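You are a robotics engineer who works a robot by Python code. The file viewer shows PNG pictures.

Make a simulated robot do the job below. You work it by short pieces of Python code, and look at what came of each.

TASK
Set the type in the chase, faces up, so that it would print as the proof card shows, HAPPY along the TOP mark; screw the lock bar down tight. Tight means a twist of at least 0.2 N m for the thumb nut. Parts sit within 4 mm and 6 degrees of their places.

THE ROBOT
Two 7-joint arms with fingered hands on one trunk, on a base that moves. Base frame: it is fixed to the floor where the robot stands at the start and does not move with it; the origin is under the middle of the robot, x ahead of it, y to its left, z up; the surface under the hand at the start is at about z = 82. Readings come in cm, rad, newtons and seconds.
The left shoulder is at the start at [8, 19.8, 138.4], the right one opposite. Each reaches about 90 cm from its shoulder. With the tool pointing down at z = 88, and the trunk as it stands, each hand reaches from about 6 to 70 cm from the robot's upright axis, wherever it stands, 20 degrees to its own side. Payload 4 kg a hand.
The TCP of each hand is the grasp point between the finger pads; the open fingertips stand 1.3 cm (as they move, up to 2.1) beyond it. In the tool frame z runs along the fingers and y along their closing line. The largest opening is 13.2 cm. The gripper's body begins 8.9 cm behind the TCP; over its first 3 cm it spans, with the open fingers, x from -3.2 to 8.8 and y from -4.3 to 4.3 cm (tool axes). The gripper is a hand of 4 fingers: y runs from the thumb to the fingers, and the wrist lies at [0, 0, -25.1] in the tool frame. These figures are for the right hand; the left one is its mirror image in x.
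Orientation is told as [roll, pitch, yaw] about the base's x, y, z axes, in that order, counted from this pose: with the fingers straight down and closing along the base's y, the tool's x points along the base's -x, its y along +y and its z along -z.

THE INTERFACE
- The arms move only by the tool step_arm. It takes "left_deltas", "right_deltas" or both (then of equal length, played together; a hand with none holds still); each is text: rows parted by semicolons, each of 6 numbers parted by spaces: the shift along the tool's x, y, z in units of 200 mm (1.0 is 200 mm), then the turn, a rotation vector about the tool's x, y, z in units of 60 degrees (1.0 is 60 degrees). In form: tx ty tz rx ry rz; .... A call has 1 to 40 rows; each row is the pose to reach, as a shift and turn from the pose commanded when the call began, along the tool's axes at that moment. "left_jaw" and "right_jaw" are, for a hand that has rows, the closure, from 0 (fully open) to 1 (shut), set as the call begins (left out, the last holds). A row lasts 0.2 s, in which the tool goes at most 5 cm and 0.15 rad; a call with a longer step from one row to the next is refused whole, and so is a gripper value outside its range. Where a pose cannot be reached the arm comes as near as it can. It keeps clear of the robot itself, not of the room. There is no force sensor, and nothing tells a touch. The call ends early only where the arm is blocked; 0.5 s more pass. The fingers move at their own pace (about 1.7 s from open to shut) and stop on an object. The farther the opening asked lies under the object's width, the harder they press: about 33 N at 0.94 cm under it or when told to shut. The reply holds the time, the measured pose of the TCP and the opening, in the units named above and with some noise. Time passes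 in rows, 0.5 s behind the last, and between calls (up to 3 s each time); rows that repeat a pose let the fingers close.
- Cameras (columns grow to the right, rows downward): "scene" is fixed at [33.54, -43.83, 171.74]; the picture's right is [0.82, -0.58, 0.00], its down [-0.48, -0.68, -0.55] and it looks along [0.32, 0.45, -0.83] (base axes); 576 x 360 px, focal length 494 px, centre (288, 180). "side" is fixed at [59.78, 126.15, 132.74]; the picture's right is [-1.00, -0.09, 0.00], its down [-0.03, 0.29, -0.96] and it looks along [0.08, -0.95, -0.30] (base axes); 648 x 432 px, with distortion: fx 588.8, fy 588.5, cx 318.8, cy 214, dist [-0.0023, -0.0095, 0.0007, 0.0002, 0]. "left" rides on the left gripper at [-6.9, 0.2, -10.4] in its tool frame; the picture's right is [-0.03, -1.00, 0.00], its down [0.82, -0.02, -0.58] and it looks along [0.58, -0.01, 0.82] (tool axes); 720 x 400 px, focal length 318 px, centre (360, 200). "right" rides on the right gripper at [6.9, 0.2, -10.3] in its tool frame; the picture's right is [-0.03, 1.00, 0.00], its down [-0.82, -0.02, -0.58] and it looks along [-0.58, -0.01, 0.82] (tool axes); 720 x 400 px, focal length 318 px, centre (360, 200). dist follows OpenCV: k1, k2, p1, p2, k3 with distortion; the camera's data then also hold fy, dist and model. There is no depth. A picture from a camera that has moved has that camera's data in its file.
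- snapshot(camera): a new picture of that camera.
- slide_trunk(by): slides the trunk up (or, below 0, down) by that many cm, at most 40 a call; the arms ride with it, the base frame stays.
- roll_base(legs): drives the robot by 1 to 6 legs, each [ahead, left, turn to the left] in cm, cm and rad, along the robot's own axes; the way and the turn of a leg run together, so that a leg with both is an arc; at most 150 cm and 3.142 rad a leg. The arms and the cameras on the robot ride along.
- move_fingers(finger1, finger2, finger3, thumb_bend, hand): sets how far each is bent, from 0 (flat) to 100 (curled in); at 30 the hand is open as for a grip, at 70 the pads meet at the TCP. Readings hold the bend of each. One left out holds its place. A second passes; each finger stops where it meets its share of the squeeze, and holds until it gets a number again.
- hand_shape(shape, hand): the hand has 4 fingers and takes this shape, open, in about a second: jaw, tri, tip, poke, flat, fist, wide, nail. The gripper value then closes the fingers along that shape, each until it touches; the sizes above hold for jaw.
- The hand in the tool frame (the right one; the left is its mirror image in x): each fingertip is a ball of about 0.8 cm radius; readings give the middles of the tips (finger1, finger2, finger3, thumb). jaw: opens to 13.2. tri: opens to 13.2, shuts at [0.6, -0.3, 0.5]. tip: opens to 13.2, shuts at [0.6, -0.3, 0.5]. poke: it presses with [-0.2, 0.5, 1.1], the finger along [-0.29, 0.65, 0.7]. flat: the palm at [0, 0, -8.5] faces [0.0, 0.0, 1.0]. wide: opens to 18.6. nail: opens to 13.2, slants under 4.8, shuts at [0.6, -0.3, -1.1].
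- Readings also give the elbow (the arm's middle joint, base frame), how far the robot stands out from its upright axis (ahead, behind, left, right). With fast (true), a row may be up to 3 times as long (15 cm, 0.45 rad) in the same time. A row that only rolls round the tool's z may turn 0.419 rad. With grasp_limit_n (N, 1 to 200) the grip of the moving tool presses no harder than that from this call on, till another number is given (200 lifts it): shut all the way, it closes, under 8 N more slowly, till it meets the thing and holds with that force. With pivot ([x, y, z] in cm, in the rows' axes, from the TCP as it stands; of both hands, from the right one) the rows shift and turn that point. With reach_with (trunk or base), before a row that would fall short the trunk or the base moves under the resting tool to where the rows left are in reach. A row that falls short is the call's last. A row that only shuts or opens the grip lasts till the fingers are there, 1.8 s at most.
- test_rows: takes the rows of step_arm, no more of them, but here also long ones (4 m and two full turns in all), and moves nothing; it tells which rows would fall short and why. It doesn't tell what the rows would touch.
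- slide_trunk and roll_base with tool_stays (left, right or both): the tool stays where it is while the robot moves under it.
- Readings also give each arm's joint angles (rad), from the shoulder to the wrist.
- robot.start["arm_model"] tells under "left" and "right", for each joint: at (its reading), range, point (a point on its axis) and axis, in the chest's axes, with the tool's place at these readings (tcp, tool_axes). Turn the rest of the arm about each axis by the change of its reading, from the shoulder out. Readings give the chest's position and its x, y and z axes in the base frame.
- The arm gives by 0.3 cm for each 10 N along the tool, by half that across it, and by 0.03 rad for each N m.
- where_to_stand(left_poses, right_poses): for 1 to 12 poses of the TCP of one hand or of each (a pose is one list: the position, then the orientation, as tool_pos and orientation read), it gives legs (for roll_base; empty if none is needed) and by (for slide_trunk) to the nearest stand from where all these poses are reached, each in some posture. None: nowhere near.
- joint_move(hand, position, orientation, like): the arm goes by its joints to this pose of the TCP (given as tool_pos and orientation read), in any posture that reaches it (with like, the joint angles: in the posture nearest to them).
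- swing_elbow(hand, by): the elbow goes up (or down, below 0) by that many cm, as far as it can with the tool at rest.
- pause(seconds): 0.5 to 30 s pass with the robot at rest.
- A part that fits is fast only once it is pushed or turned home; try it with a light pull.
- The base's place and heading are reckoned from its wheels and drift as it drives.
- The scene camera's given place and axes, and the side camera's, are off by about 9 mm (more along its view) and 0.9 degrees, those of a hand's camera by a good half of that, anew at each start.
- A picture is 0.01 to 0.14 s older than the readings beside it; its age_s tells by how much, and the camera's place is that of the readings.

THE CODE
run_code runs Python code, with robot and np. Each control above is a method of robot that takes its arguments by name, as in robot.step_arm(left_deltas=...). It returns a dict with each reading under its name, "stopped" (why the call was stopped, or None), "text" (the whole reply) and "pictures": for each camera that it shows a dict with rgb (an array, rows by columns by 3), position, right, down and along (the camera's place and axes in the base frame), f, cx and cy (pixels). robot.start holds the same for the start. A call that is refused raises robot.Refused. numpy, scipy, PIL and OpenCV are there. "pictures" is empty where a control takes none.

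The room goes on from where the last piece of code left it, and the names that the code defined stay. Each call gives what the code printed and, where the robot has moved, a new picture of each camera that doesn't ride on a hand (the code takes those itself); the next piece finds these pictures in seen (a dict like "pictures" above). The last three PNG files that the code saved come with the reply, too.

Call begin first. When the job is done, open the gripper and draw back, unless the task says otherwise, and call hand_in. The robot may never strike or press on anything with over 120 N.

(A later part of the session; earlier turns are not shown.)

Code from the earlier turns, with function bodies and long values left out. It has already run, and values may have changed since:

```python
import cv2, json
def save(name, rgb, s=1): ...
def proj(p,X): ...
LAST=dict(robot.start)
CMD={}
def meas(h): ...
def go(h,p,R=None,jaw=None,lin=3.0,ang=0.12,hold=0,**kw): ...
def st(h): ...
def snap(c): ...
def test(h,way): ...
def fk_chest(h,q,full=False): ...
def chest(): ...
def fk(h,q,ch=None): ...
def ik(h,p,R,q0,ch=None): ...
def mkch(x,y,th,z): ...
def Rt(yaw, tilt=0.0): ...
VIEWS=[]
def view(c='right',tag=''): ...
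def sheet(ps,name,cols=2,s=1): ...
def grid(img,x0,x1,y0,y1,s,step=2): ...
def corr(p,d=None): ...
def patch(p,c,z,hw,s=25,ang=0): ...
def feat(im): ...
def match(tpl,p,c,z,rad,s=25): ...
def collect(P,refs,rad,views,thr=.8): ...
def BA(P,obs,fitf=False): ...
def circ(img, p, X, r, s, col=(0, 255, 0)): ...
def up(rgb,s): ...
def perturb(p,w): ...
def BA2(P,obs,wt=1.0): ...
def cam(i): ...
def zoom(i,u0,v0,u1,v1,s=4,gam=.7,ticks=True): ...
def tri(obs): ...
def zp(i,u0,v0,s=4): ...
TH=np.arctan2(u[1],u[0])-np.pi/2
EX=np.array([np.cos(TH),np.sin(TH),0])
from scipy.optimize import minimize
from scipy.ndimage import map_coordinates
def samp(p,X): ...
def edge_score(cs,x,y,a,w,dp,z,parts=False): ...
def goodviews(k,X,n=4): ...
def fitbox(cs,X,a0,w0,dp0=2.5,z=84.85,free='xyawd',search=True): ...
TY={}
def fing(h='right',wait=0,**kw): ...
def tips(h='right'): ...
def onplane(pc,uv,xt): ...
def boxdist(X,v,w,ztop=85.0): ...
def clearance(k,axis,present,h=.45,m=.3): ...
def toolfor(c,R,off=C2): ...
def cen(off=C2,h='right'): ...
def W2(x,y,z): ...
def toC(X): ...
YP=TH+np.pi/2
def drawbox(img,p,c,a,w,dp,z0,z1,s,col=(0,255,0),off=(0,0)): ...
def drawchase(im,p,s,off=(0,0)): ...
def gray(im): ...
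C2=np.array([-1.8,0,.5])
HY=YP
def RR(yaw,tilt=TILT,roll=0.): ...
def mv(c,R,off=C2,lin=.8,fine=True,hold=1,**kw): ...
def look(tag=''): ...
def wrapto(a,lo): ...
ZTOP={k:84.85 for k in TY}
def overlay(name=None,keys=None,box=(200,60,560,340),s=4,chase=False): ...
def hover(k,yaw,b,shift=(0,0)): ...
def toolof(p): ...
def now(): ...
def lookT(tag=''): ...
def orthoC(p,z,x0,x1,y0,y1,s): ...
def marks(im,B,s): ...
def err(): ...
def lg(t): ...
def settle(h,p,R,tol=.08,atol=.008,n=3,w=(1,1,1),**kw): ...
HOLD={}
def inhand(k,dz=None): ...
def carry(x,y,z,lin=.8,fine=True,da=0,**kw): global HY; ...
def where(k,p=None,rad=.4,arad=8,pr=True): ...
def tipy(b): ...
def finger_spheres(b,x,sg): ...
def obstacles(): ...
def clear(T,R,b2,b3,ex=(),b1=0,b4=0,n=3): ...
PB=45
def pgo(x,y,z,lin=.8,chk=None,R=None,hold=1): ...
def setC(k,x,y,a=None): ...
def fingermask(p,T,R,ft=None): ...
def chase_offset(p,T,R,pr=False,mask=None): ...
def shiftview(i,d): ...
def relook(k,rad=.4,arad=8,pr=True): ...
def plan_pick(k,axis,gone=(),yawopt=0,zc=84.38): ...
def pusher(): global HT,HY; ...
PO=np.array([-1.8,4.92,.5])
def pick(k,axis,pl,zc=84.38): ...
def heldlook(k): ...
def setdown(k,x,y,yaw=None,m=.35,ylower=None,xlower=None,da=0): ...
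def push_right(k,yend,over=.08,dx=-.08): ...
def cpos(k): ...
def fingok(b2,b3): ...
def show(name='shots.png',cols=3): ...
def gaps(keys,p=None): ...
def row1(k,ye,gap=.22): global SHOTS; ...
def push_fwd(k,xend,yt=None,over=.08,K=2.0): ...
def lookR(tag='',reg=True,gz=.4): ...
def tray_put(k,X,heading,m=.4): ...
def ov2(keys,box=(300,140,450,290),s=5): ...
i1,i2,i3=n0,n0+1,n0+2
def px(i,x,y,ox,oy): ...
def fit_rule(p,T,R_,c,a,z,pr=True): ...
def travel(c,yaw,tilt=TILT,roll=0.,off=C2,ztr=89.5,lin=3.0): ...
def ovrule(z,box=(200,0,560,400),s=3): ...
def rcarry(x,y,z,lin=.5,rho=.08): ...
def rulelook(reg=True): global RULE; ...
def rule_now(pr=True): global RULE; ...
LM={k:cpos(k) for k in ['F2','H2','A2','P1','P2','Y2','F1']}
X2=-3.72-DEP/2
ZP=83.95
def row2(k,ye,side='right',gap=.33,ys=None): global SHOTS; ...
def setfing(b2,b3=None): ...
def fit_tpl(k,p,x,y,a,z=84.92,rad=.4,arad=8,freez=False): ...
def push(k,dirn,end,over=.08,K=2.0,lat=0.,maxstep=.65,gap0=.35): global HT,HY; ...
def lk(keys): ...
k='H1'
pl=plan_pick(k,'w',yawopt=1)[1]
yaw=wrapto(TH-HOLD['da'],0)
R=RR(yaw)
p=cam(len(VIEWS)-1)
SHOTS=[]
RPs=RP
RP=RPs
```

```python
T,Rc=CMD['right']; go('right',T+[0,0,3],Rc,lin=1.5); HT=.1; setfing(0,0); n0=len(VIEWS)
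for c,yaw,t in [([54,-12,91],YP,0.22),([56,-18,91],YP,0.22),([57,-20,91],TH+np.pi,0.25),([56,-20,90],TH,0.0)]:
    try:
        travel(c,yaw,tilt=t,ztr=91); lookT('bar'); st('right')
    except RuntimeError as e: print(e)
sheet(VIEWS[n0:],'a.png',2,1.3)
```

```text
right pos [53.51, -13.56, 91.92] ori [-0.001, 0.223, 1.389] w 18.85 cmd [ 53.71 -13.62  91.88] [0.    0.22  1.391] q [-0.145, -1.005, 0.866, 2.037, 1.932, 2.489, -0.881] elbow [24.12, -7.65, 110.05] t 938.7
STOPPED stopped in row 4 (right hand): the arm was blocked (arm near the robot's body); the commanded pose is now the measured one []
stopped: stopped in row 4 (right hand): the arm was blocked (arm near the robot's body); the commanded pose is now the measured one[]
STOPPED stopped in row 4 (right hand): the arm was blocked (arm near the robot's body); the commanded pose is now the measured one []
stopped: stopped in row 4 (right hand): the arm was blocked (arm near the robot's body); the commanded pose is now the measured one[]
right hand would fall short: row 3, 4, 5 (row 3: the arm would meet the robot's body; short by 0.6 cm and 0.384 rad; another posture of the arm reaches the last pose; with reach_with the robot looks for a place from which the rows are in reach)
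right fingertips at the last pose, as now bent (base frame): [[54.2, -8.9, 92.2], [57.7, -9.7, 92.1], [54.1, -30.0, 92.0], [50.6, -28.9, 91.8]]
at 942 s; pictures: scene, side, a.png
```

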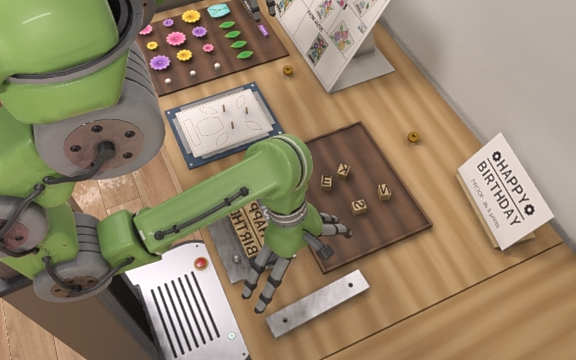

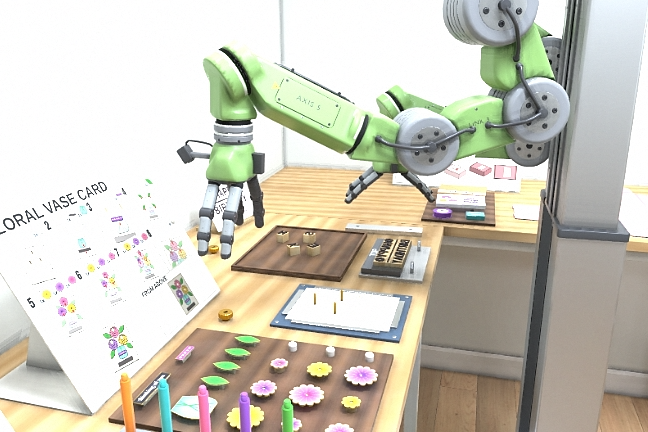

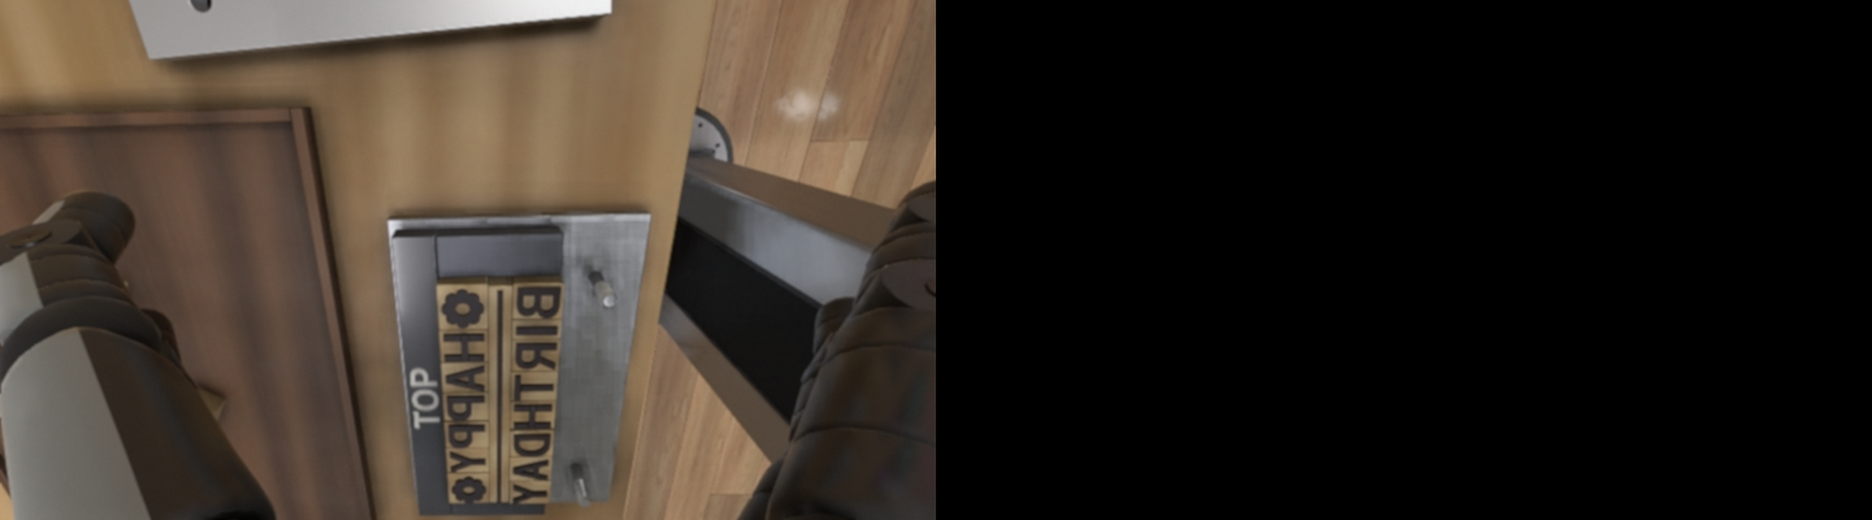

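```python
def resync():
    global HY,HT
    T,R_=now(); CMD['right']=(T,R_); HY=wrapto(np.arctan2(-R_[0,1],R_[1,1]),HY-np.pi); HT=float(np.arcsin(R_[2,0])); print('resync',np.round(T,2),HY,HT)
resync(); st('right')
travel([66,-8,92],YP,tilt=.1,ztr=92,lin=2); st('right')
n0=len(VIEWS)
for c,yaw,t in [([66,-12,89],TH+np.pi+.5,-.15),([88,-4,87],TH,-.35),([89,-2,86],TH-.3,-.5)]:
    try:
        travel(c,yaw,tilt=t,ztr=92); lookT('x'); st('right')
    except RuntimeError as e: print(e); resync()
sheet(VIEWS[n0:],'a.png',2,1.3)
```

```text
resync [ 55.8  -18.02  91.93] 1.6947545873630672 0.22183065170015367
right pos [55.77, -18.09, 91.67] ori [-0.001, 0.223, 1.694] w 18.85 cmd [ 55.8  -18.02  91.93] [-0.002  0.222  1.694] q [0.103, -0.969, 0.88, 1.998, 2.094, 2.292, -1.278] elbow [25.7, -4.69, 109.84] t 942.2
right pos [65.51, -9.53, 92.74] ori [-0.003, 0.104, 1.391] w 18.85 cmd [65.69 -9.71 92.68] [-0.     0.1    1.391] q [-0.183, -0.661, 1.031, 1.602, 1.937, 2.634, -0.929] elbow [36.07, -7.85, 109.08] t 944.5
right pos [67.68, -11.37, 89.34] ori [0.002, -0.154, -2.824] w 18.85 cmd [ 67.76 -11.42  89.23] [ 0.    -0.15  -2.822] q [-0.086, -0.667, 1.379, 1.012, 2.19, 2.372, -2.859] elbow [40.61, -7.85, 113.14] t 948.6
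right pos [86.17, -3.65, 86.76] ori [-0.004, -0.352, -0.177] w 18.85 cmd [86.17 -3.67 86.85] [ 0.   -0.35 -0.18] q [-0.297, 0.007, 0.403, 1.408, 2.471, 1.787, 1.328] elbow [47.26, -6.37, 106.53] t 956.3
right pos [87.22, -1.04, 85.53] ori [-0.006, -0.5, -0.482] w 18.85 cmd [87.39 -1.16 85.58] [-0.   -0.5  -0.48] q [-0.461, 0.061, 0.311, 1.368, 2.283, 1.658, 1.864] elbow [47.21, -4.73, 106.1] t 958.3
at 958 s; pictures: scene, side, a.png
```

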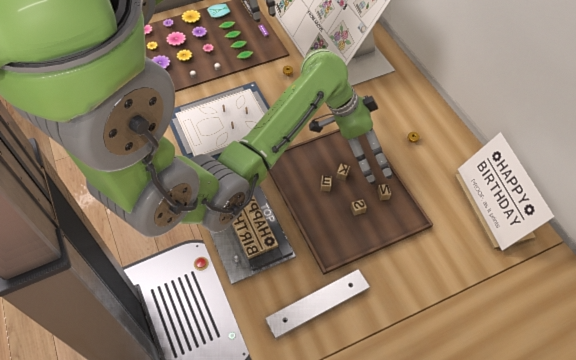

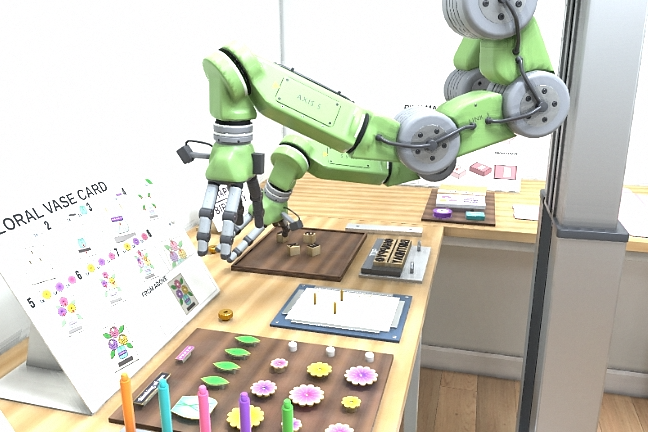

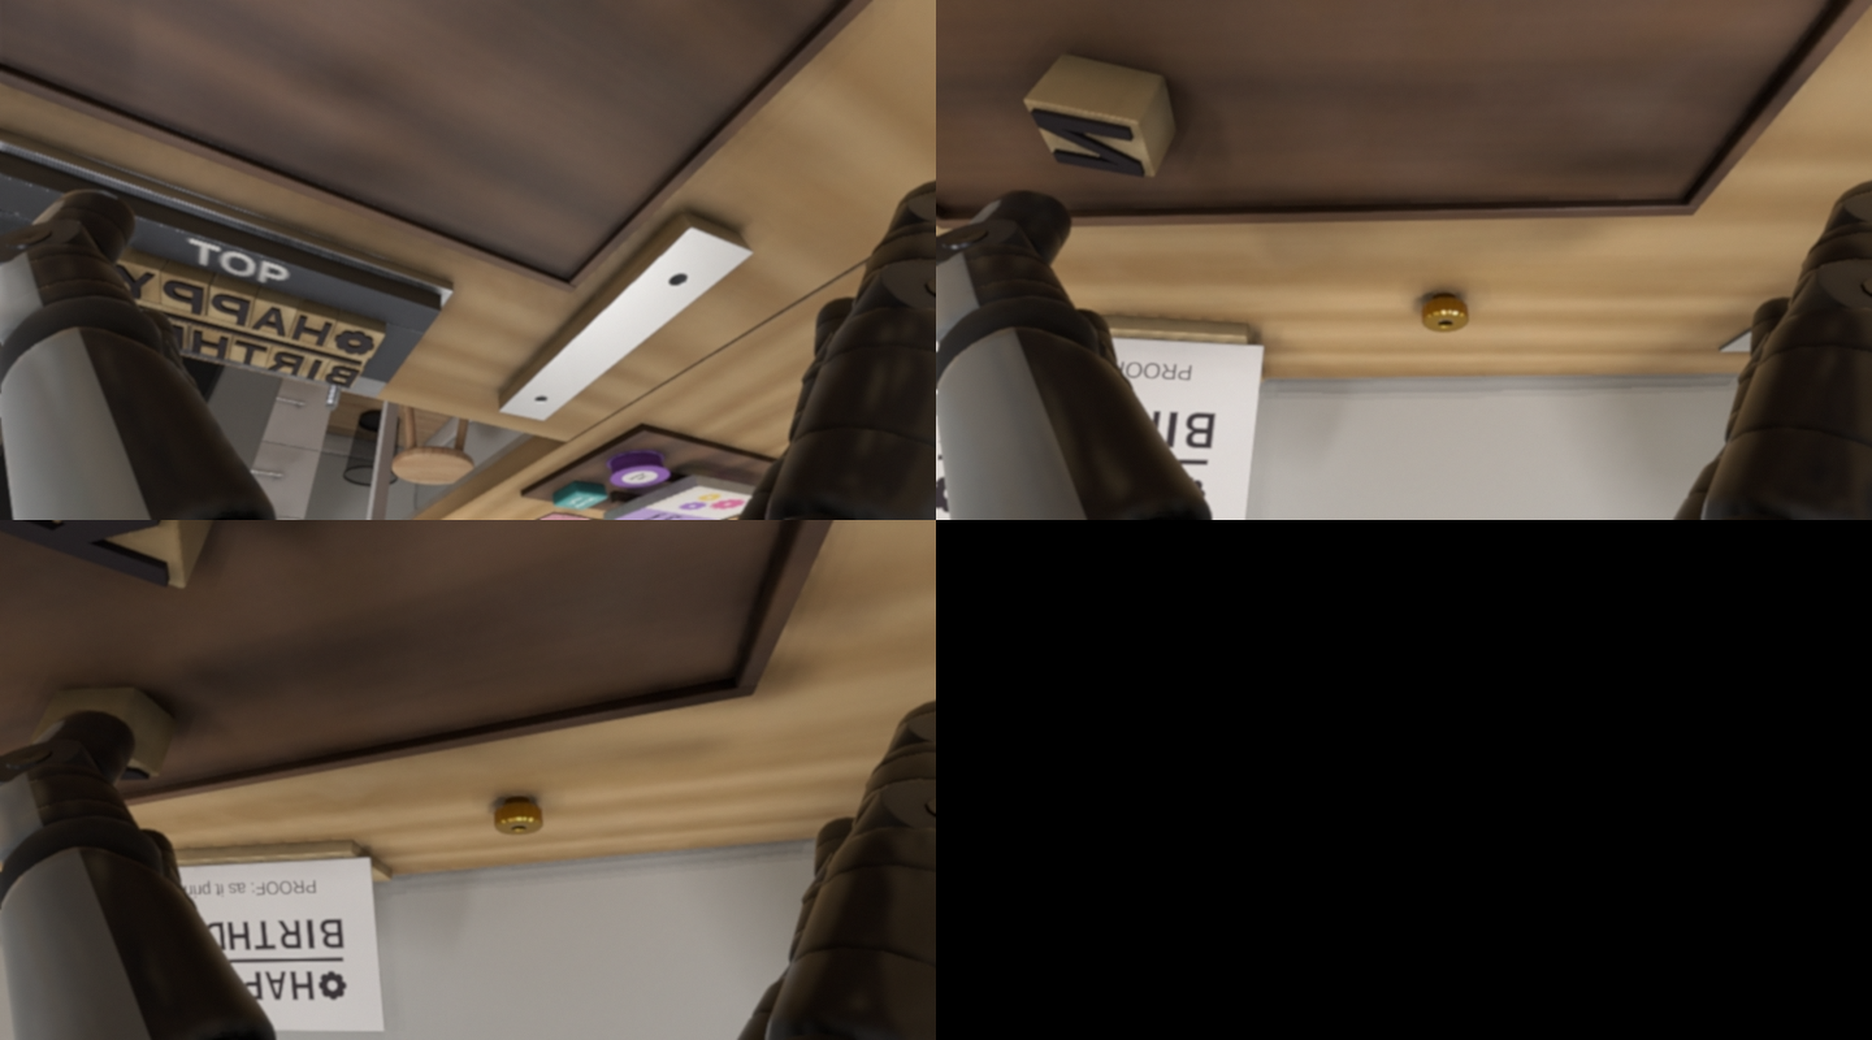

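```python
T,Rc=CMD['right']; print(clear(T,Rc,0,0)); go('right',T+[0,0,7],Rc,lin=1.2)
travel([76,-9,92],YP,tilt=.25,ztr=92,lin=2); p,_=lookT('spares')
for k in 'KESN':
    u,s=fit_tpl(k,p,*TY[k][:3]); print(k,np.round(u[:2]-TY[k][:2],2),round(np.degrees(u[2]-TY[k][2]),1),round(s,2))
def ring(im,p,c,r,z,s,off,col):
    t=np.linspace(0,2*np.pi,50); X=np.stack([c[0]+r*np.cos(t),c[1]+r*np.sin(t),np.full(50,z)],1)
    cv2.polylines(im,[np.round((proj(p,X)+.5-off)*s*16-8).astype(np.int32)],True,col,1,cv2.LINE_AA,4)
iv=[n0+1,n0+2,i1,[i for i,v in enumerate(VIEWS) if v['tag']=='rule'][3]]; ims=[]
NUT1=np.array([97.65,-4.36])
for i in iv:
    uv=proj(cam(i),[*NUT1,83]).astype(int); box=(max(uv[0]-45,0),max(uv[1]-40,0)); box=(*box,box[0]+90,box[1]+80); im=zoom(i,*box,9,.7)
    ring(im,cam(i),NUT1,1.2,83.5,9,np.array(box[:2]),(0,255,0)); ring(im,cam(i),NUT1,1.2,82.55,9,np.array(box[:2]),(255,0,0)); ring(im,cam(i),NUT1,.7,81.95,9,np.array(box[:2]),(0,100,255)); ims.append(np.pad(im,((0,720-im.shape[0]),(0,810-im.shape[1]),(0,0))))
sheet(ims,'a.png',2); save('b.png',zoom(n0,370,150,600,340,6))
```

```text
[(0.77, 'N'), (3.61, 'K'), (3.7, 'S')]
K [ 0.09 -0.08] -0.2 0.98
E [ 0.09 -0.07] 0.3 0.97
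S [ 0.12 -0.06] 0.3 0.99
N [ 0.11 -0.03] 0.2 0.97
at 963 s; pictures: scene, side, a.png, b.png
```

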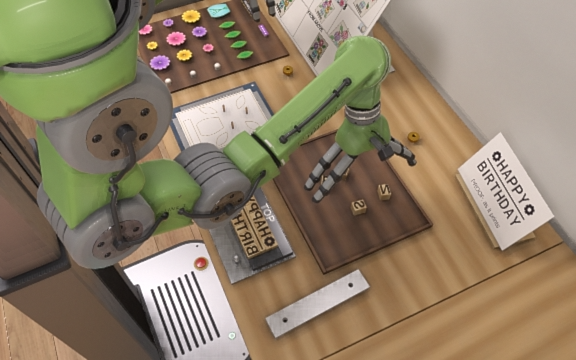

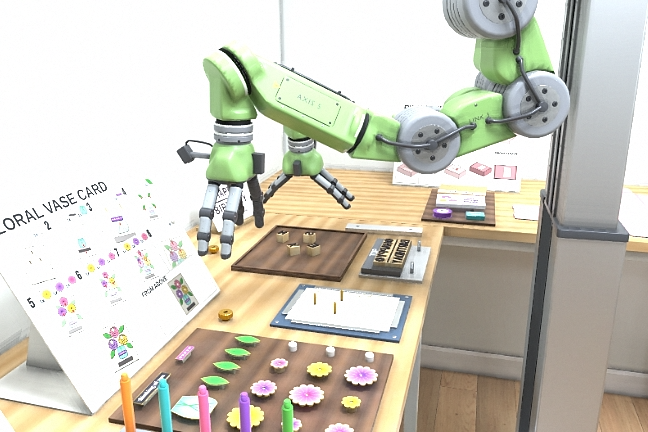

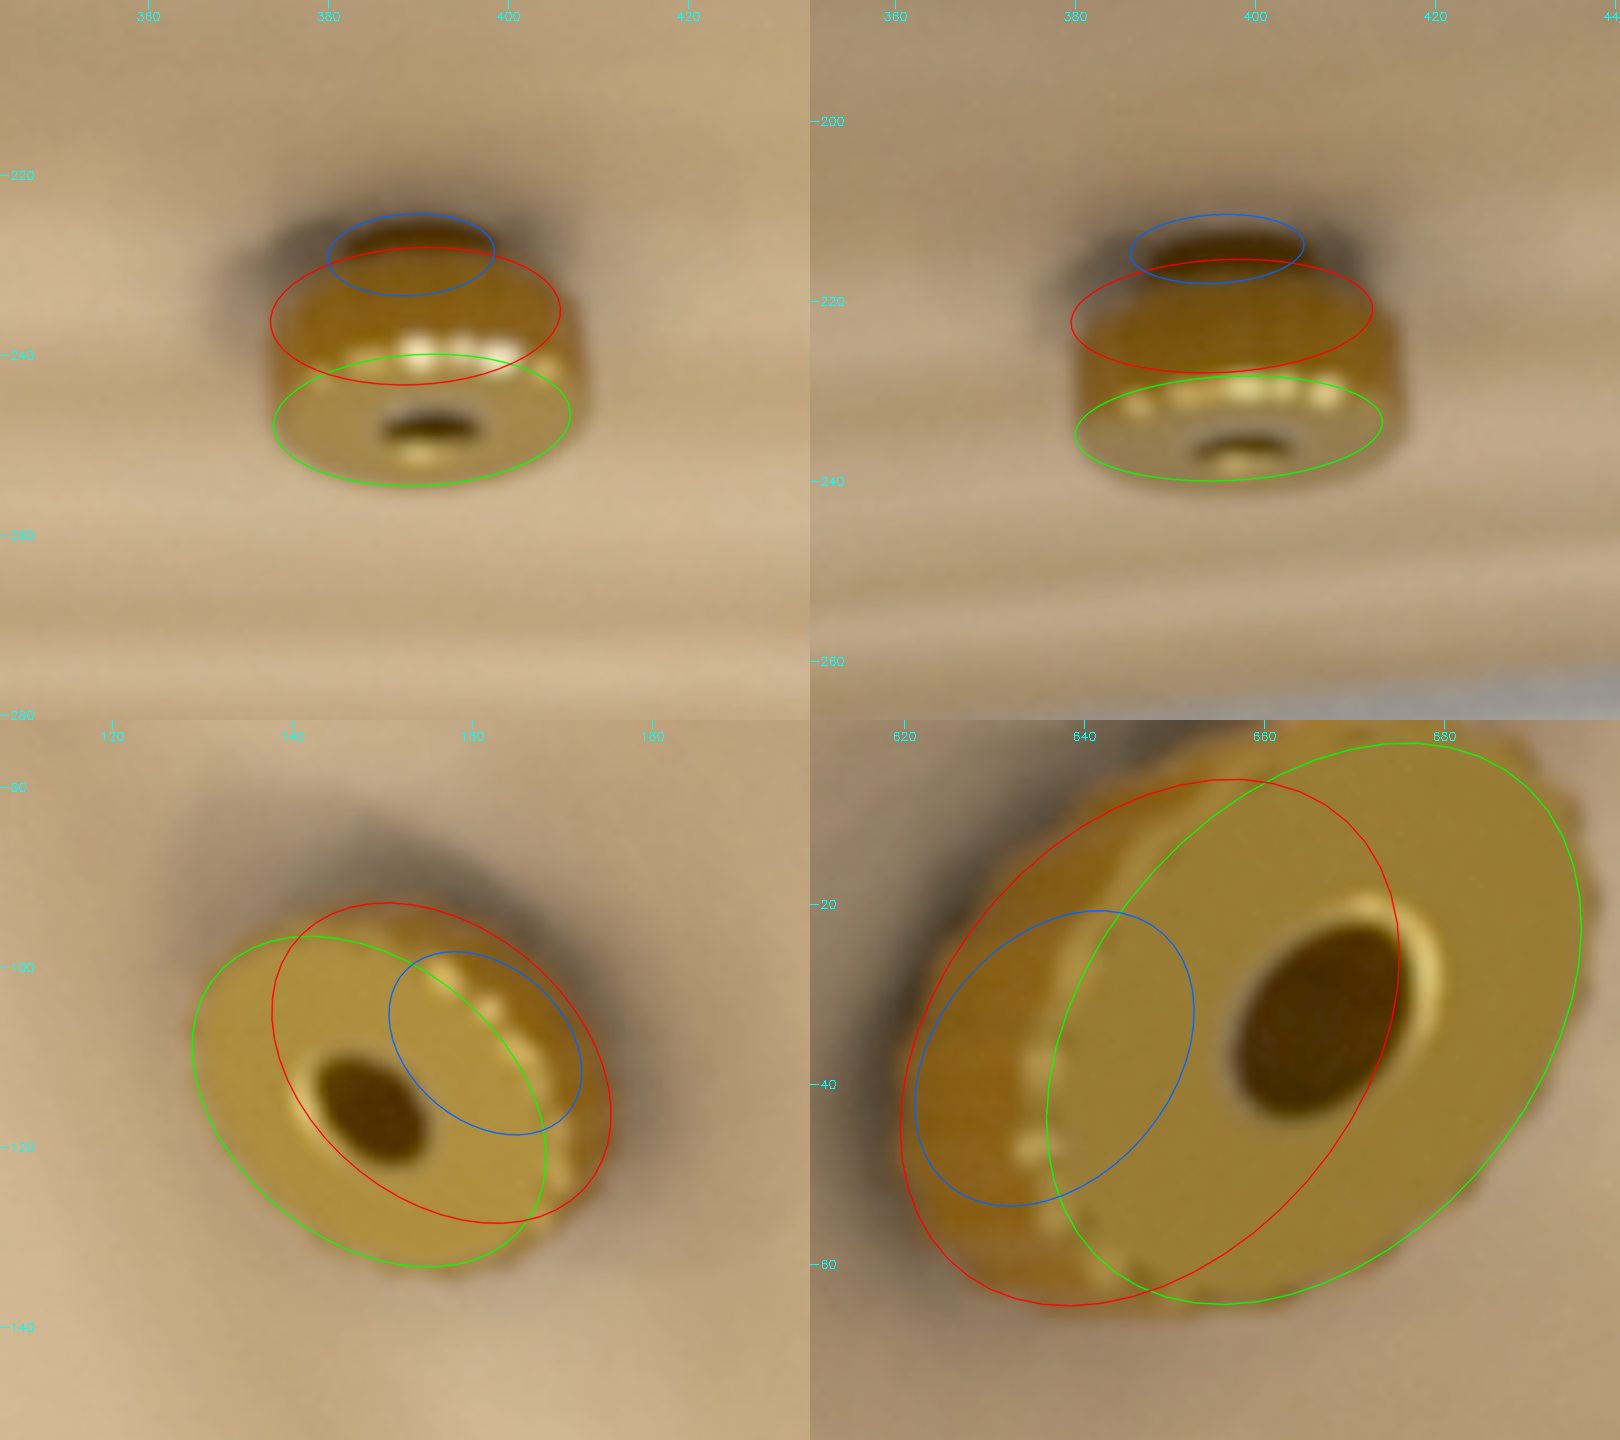

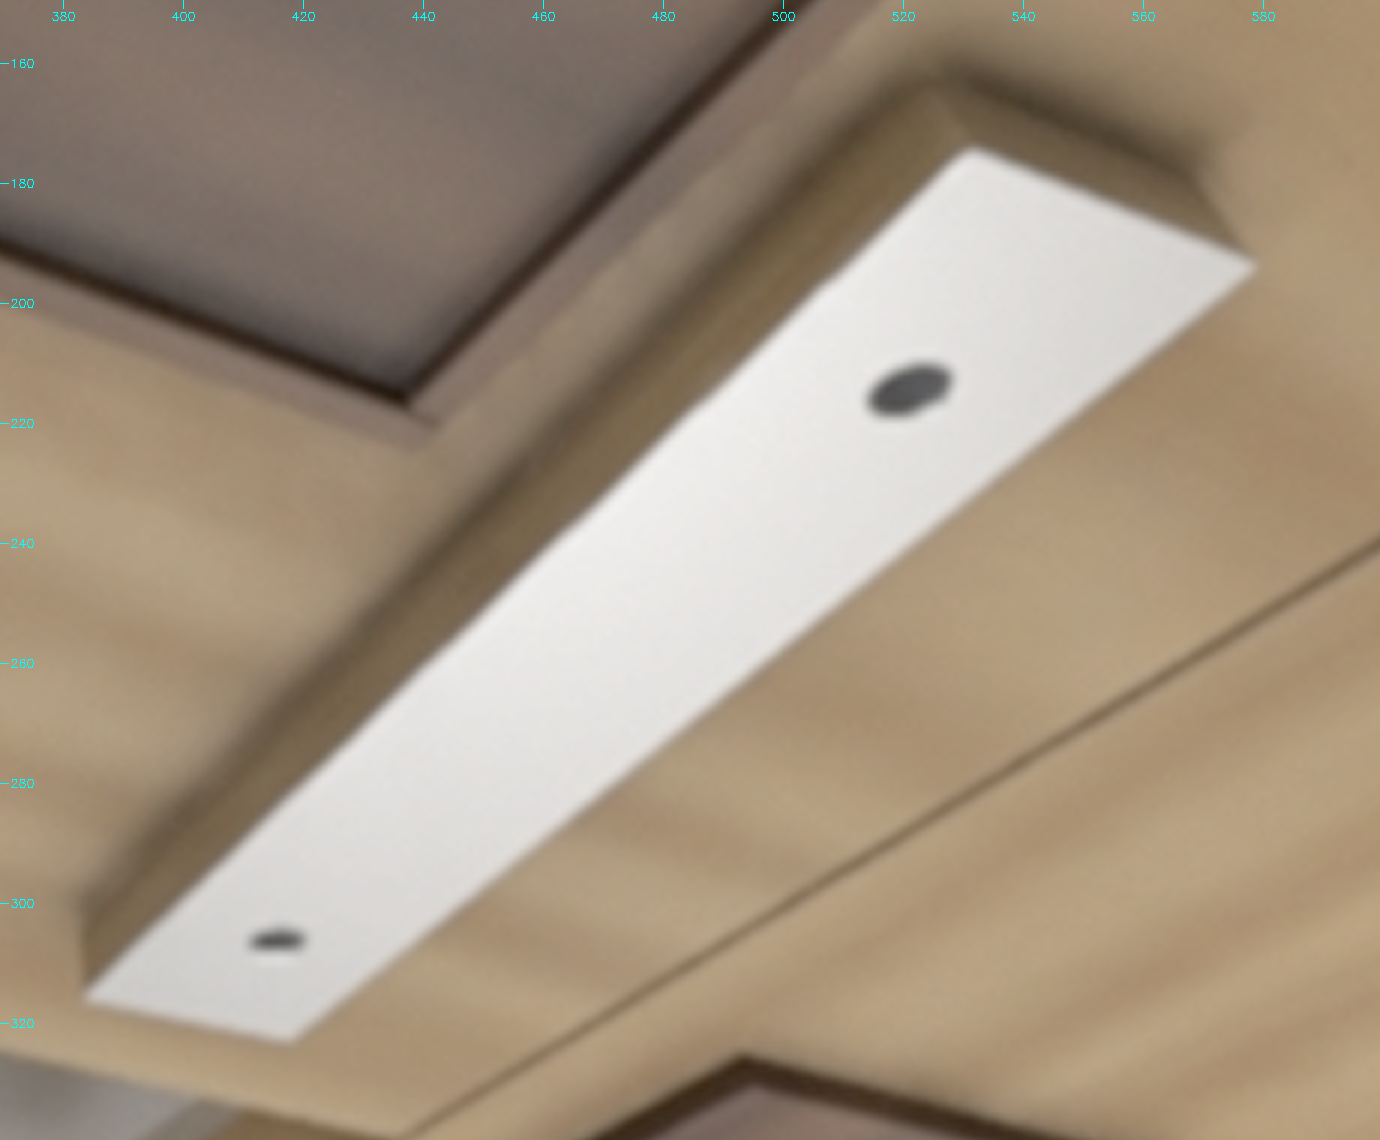

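```python
from scipy.spatial import ConvexHull
NR=1.29; NH=1.0
def satimg(p):
    if 'sat' not in p:
        im=cv2.GaussianBlur(p['rgb'].astype(np.float32),(0,0),.6); p['sat']=(im[...,0]-im[...,2])/(im[...,0]+im[...,2]+25)
    return p['sat']
def fit_nut(p,c,z,freez=False,rad=.5,r=NR):
    S=satimg(p); t=np.linspace(0,2*np.pi,72,endpoint=False); N=np.stack([np.cos(t),np.sin(t),0*t],1)
    def sc(u):
        zz=u[2] if len(u)>2 else z; C=np.array([u[0],u[1],zz]); v=p['position']-C
        front=(N@v)>r                      # side facing the camera: the outline is the lower rim
        E=C+r*N-np.outer(front,[0,0,NH-.06])-np.outer(~front,[0,0,.04]); a=proj(p,E-.07*N); b=proj(p,E+.07*N)
        return (map_coordinates(S,[a[:,1],a[:,0]],order=1,mode='nearest')-map_coordinates(S,[b[:,1],b[:,0]],order=1,mode='nearest')).mean()
    g=np.arange(-rad,rad+1e-6,.08); u0=max(([c[0]+i,c[1]+j] for i in g for j in g),key=sc); u0=np.array(u0+([z] if freez else []))
    s=minimize(lambda u:-sc(u),u0,method='Nelder-Mead',options=dict(initial_simplex=np.vstack([u0,u0+.05*np.eye(len(u0))]),xatol=.003,fatol=1e-5))
    return s.x,-s.fun
def ovnut(c,z,i=None,hw=60,s=6,extra=None):
    i=len(VIEWS)-1 if i is None else i; p=cam(i); uv=proj(p,[c[0],c[1],z]).astype(int); u0=int(np.clip(uv[0]-hw,0,720-2*hw)); v0=int(np.clip(uv[1]-hw,0,400-2*hw))
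    im=zoom(i,u0,v0,u0+2*hw,v0+2*hw,s,.8); off=np.array([u0,v0])
    ring(im,p,c,NR,z,s,off,(0,255,0)); ring(im,p,c,NR,z-NH,s,off,(255,0,0)); ring(im,p,c,.42,z,s,off,(0,255,0))
    for cc,r,zz in extra or []: ring(im,p,cc,r,zz,s,off,(0,200,255))
    return im
for i in iv[2:]+[i2,i3]: print(fit_nut(cam(i),NUT1,83.55))
NZ=83.55
fing(finger1=45,thumb_bend=45,finger2=58.5,finger3=58.5,wait=4); print(tips())
travel([86,-4,91],TH+np.pi,ztr=91); travel([*NUT1,86.0],TH+np.pi,ztr=90,lin=2); p,(T,R_)=lookR('nut',reg=False); u,s=fit_nut(p,NUT1,NZ); print(u,s,T+R_@C2,tips()); st('right')
save('a.png',VIEWS[-1]['rgb'],2); save('b.png',ovnut(u,NZ))
```

```text
(array([97.62973717, -4.3548064 ]), np.float64(0.13795238733291626))
(array([97.71272141, -4.33138161]), np.float64(0.20030096173286438))
(array([97.59523361, -4.38277863]), np.float64(0.12983429431915283))
(array([97.5572937 , -4.29794006]), np.float64(0.09752808511257172))
[[ 1.84  4.89  0.49]
 [-1.8   2.86  0.59]
 [-1.78 -2.77  0.56]
 [ 1.86 -4.93  0.51]]
[97.62430695 -4.29195175] 0.18856996297836304 [97.71580295 -4.24121257 85.96000937] [[ 1.82  5.02  0.46]
 [-1.8   2.86  0.59]
 [-1.78 -2.77  0.56]
 [ 1.79 -4.95  0.54]]
right pos [99.15, -4.51, 86.75] ori [0.004, 0.221, 2.963] w 8.41 cmd [99.34 -4.53 86.84] [0.002 0.221 2.962] q [-0.232, 0.66, 0.358, 0.449, 2.648, 1.487, -1.73] elbow [63.72, -5.8, 118.13] t 973.6
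at 974 s; pictures: scene, side, a.png, b.png
```

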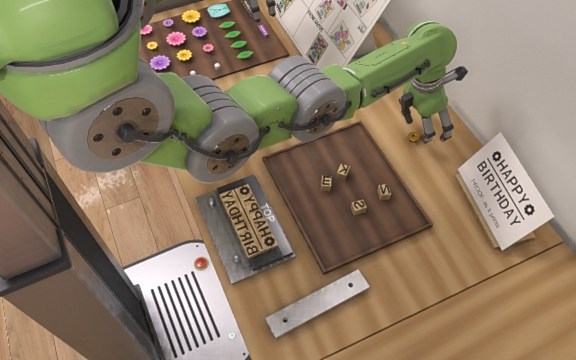

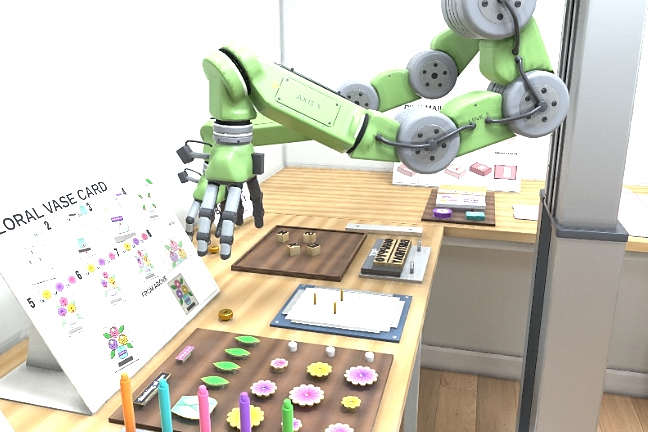

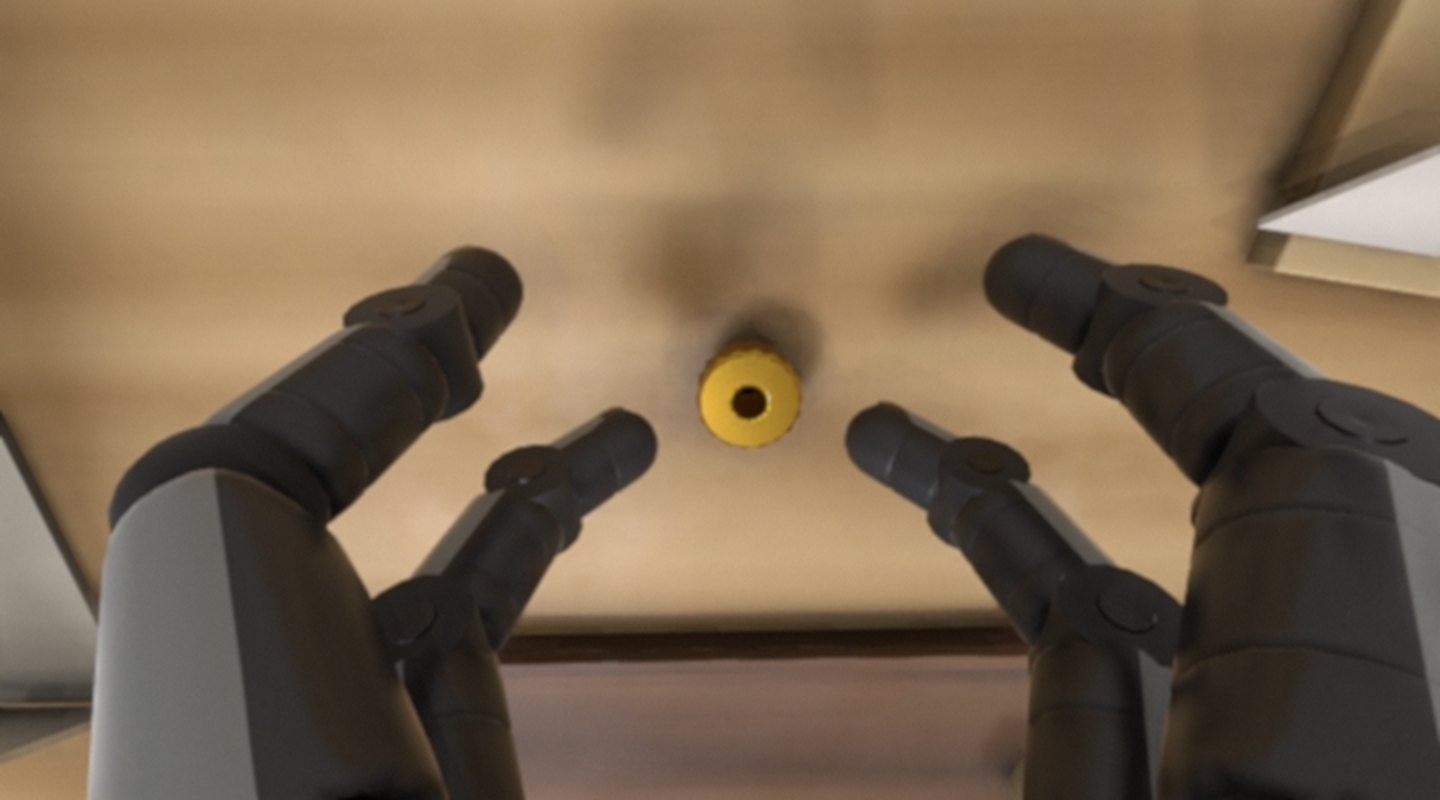

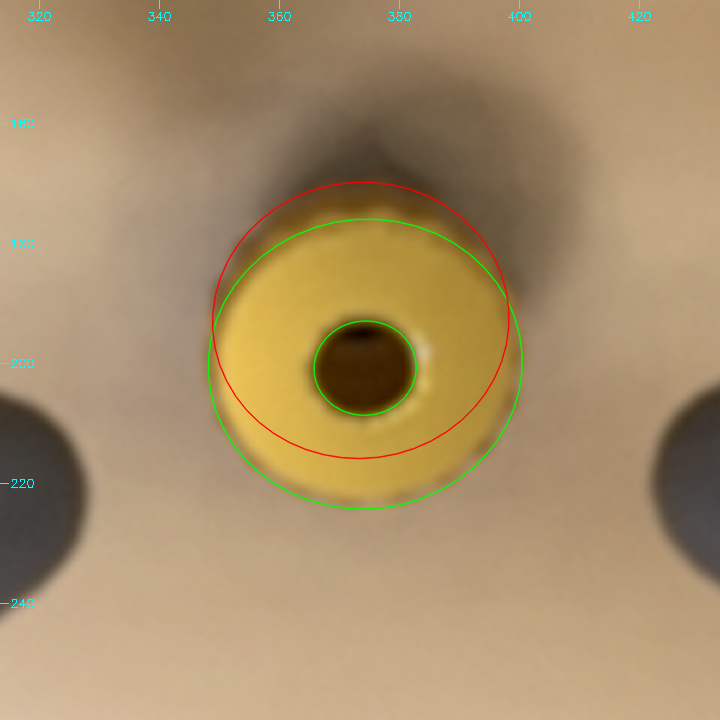

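```python
C2n=np.array([-1.86,0,.5])
def nut_pick(c,z,yaw,dzb=.4,bc=64.6):
    R=RR(yaw,HT); c=np.array(c[:2])
    for zz in(z+1.6,z-dzb):
        go('right',toolfor([*c,zz],R,C2n),R,lin=.5,hold=2); p,(T,R_)=lookR('nut',reg=False); u,s=fit_nut(p,c,z,rad=.4)
        d=np.r_[c-u,0]; shiftview(len(VIEWS)-1,d); CMD['right']=(T+d,CMD['right'][1]); e=R_.T@(T+d+R_@C2n-[*c,zz]); print('  nut sc %.2f hand err'%s,np.round(e,2))
    if abs(e[0])>.1 or abs(e[1])>.15:
        go('right',toolfor([*c,zz],R,C2n),R,lin=.5,hold=2); p,(T,R_)=lookR('nut',reg=False); u,s=fit_nut(p,c,z,rad=.4); d=np.r_[c-u,0]; shiftview(len(VIEWS)-1,d); CMD['right']=(T+d,CMD['right'][1]); print('  hand err',np.round(R_.T@(T+d+R_@C2n-[*c,zz]),2))
    SHOTS.append(ovnut(c,z,hw=70,s=4))
    fing(finger2=bc,finger3=bc,wait=.7); print('  closed',tips()[1:3].tolist()); p,(T,R_)=lookT(); u,s=fit_nut(p,c,z); HOLD['Q']=R_.T@(np.array([*u,z])-T); SHOTS.append(ovnut(u,z,hw=70,s=4)); print('  Q',np.round(HOLD['Q'],2))
    go('right',CMD['right'][0]+[0,0,4],R,lin=.6,hold=1); nutlook(False); SHOTS.append(ovnut(NUT[:2],NUT[2],hw=70,s=4))
def nutlook(reg=True):
    global NUT
    p,(T,R_)=lookR('held nut',reg=reg); X=T+R_@HOLD['Q']; u,s=fit_nut(p,X,X[2],rad=.3); NUT=np.array([*u,X[2]]); HOLD['Q']=R_.T@(NUT-T)
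    print('  nut',np.round(NUT,2),'chase',np.round(toC(NUT),2),'Q',np.round(HOLD['Q'],2),'sc %.2f'%s,LAST['err'])
SHOTS=[]; nut_pick(u,NZ,TH+np.pi,dzb=.37); show()
```

```text
nut sc 0.19 hand err [-0.03  0.03  0.02]
  nut sc 0.21 hand err [-0.06  0.01 -0.02]
  closed [[-1.75, 1.95, 0.61], [-1.87, -1.83, 0.51]]
  Q [-1.75  0.04  0.17]
  nut [97.61 -4.5  87.52] chase [39.3   4.59 87.52] Q [-1.77  0.05  0.16] sc 0.22 [ 0.06 -0.15 -0.  ]
at 980 s; pictures: scene, side, shots.png
```

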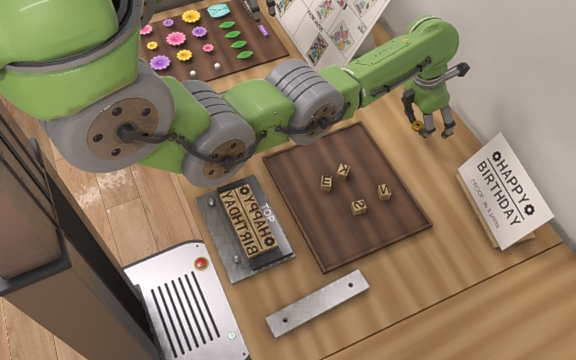

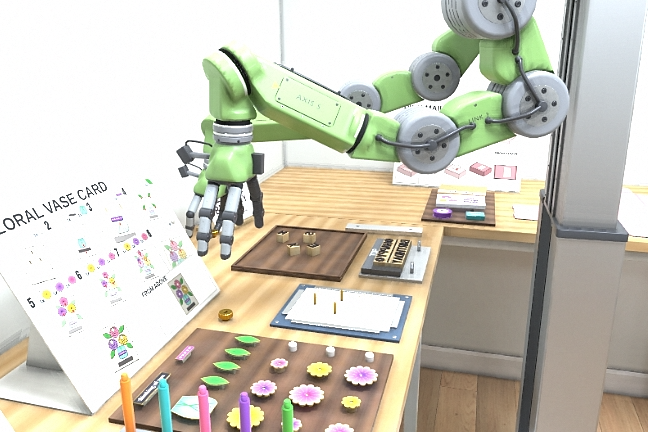

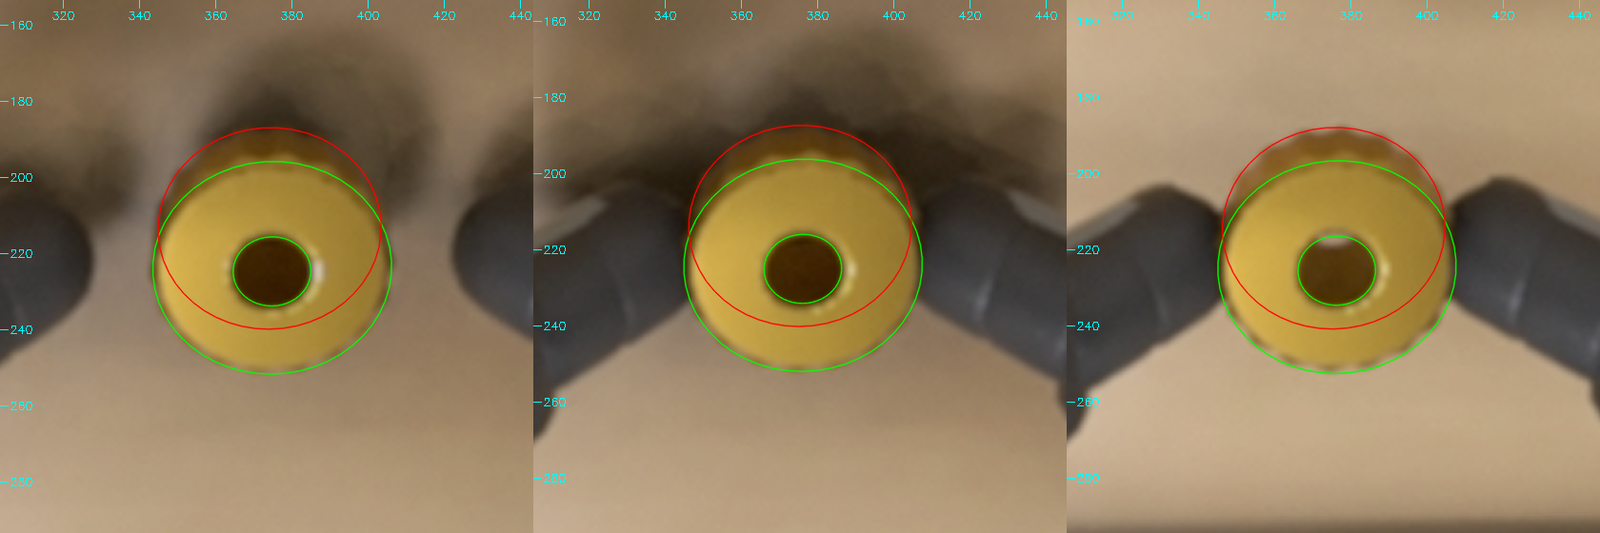

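```python
import inspect
ps=[view(c,'ctx') for c in('scene','side','right','left')]
save('a.png',ps[0]['rgb'],2.5); save('b.png',ps[1]['rgb'],2.2); sheet([ps[2],ps[3]],'c.png',1,1.5)
print(LAST['text'])
```

```text
t: 980.0
left_tool_pos: [82.02, 38.07, 102.06]
left_orientation: [-0.001, -0.054, -0.153]
left_width: 13.19
left_shape: jaw
left_bend: [30.0, 30.0, 30.0, 30.0]
left_fingertips: [[-1.76, 7.41, 0.48], [1.81, 7.46, 0.52], [1.81, -7.33, 0.58], [-1.85, -7.36, 0.49]]
left_joint angles: [0.344, -0.452, 1.485, 1.005, 1.107, -2.627, 2.323]
left_elbow: [52.04, 32.87, 116.75]
right_tool_pos: [99.18, -4.71, 88.04]
right_orientation: [-0.002, 0.223, 2.961]
right_width: 8.41
right_shape: fingers
right_bend: [45.0, 63.0, 64.0, 45.0]
right_fingertips: [[1.82, 5.02, 0.46], [-1.75, 1.95, 0.61], [-1.87, -1.83, 0.51], [1.79, -4.95, 0.54]]
right_joint angles: [-0.227, 0.618, 0.417, 0.48, 2.634, 1.543, -1.758]
right_elbow: [62.84, -5.9, 118.23]
right joints allow a turn about the tool's z of: [4.712, -1.222]
trunk travel left (down, up): [-78.2, 5.8]
robot x, y, heading: [32.3, 12.78, -0.155]
stands out: [75.1, 27.5, 40.9, 27.8]
chest position: [32.81, 12.92, 137.29]
chest axes: [[0.9883, -0.1524, -0.0027], [0.1524, 0.9883, -0.0006], [0.0027, 0.0002, 1.0]]
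at 980 s; pictures: a.png, b.png, c.png
```

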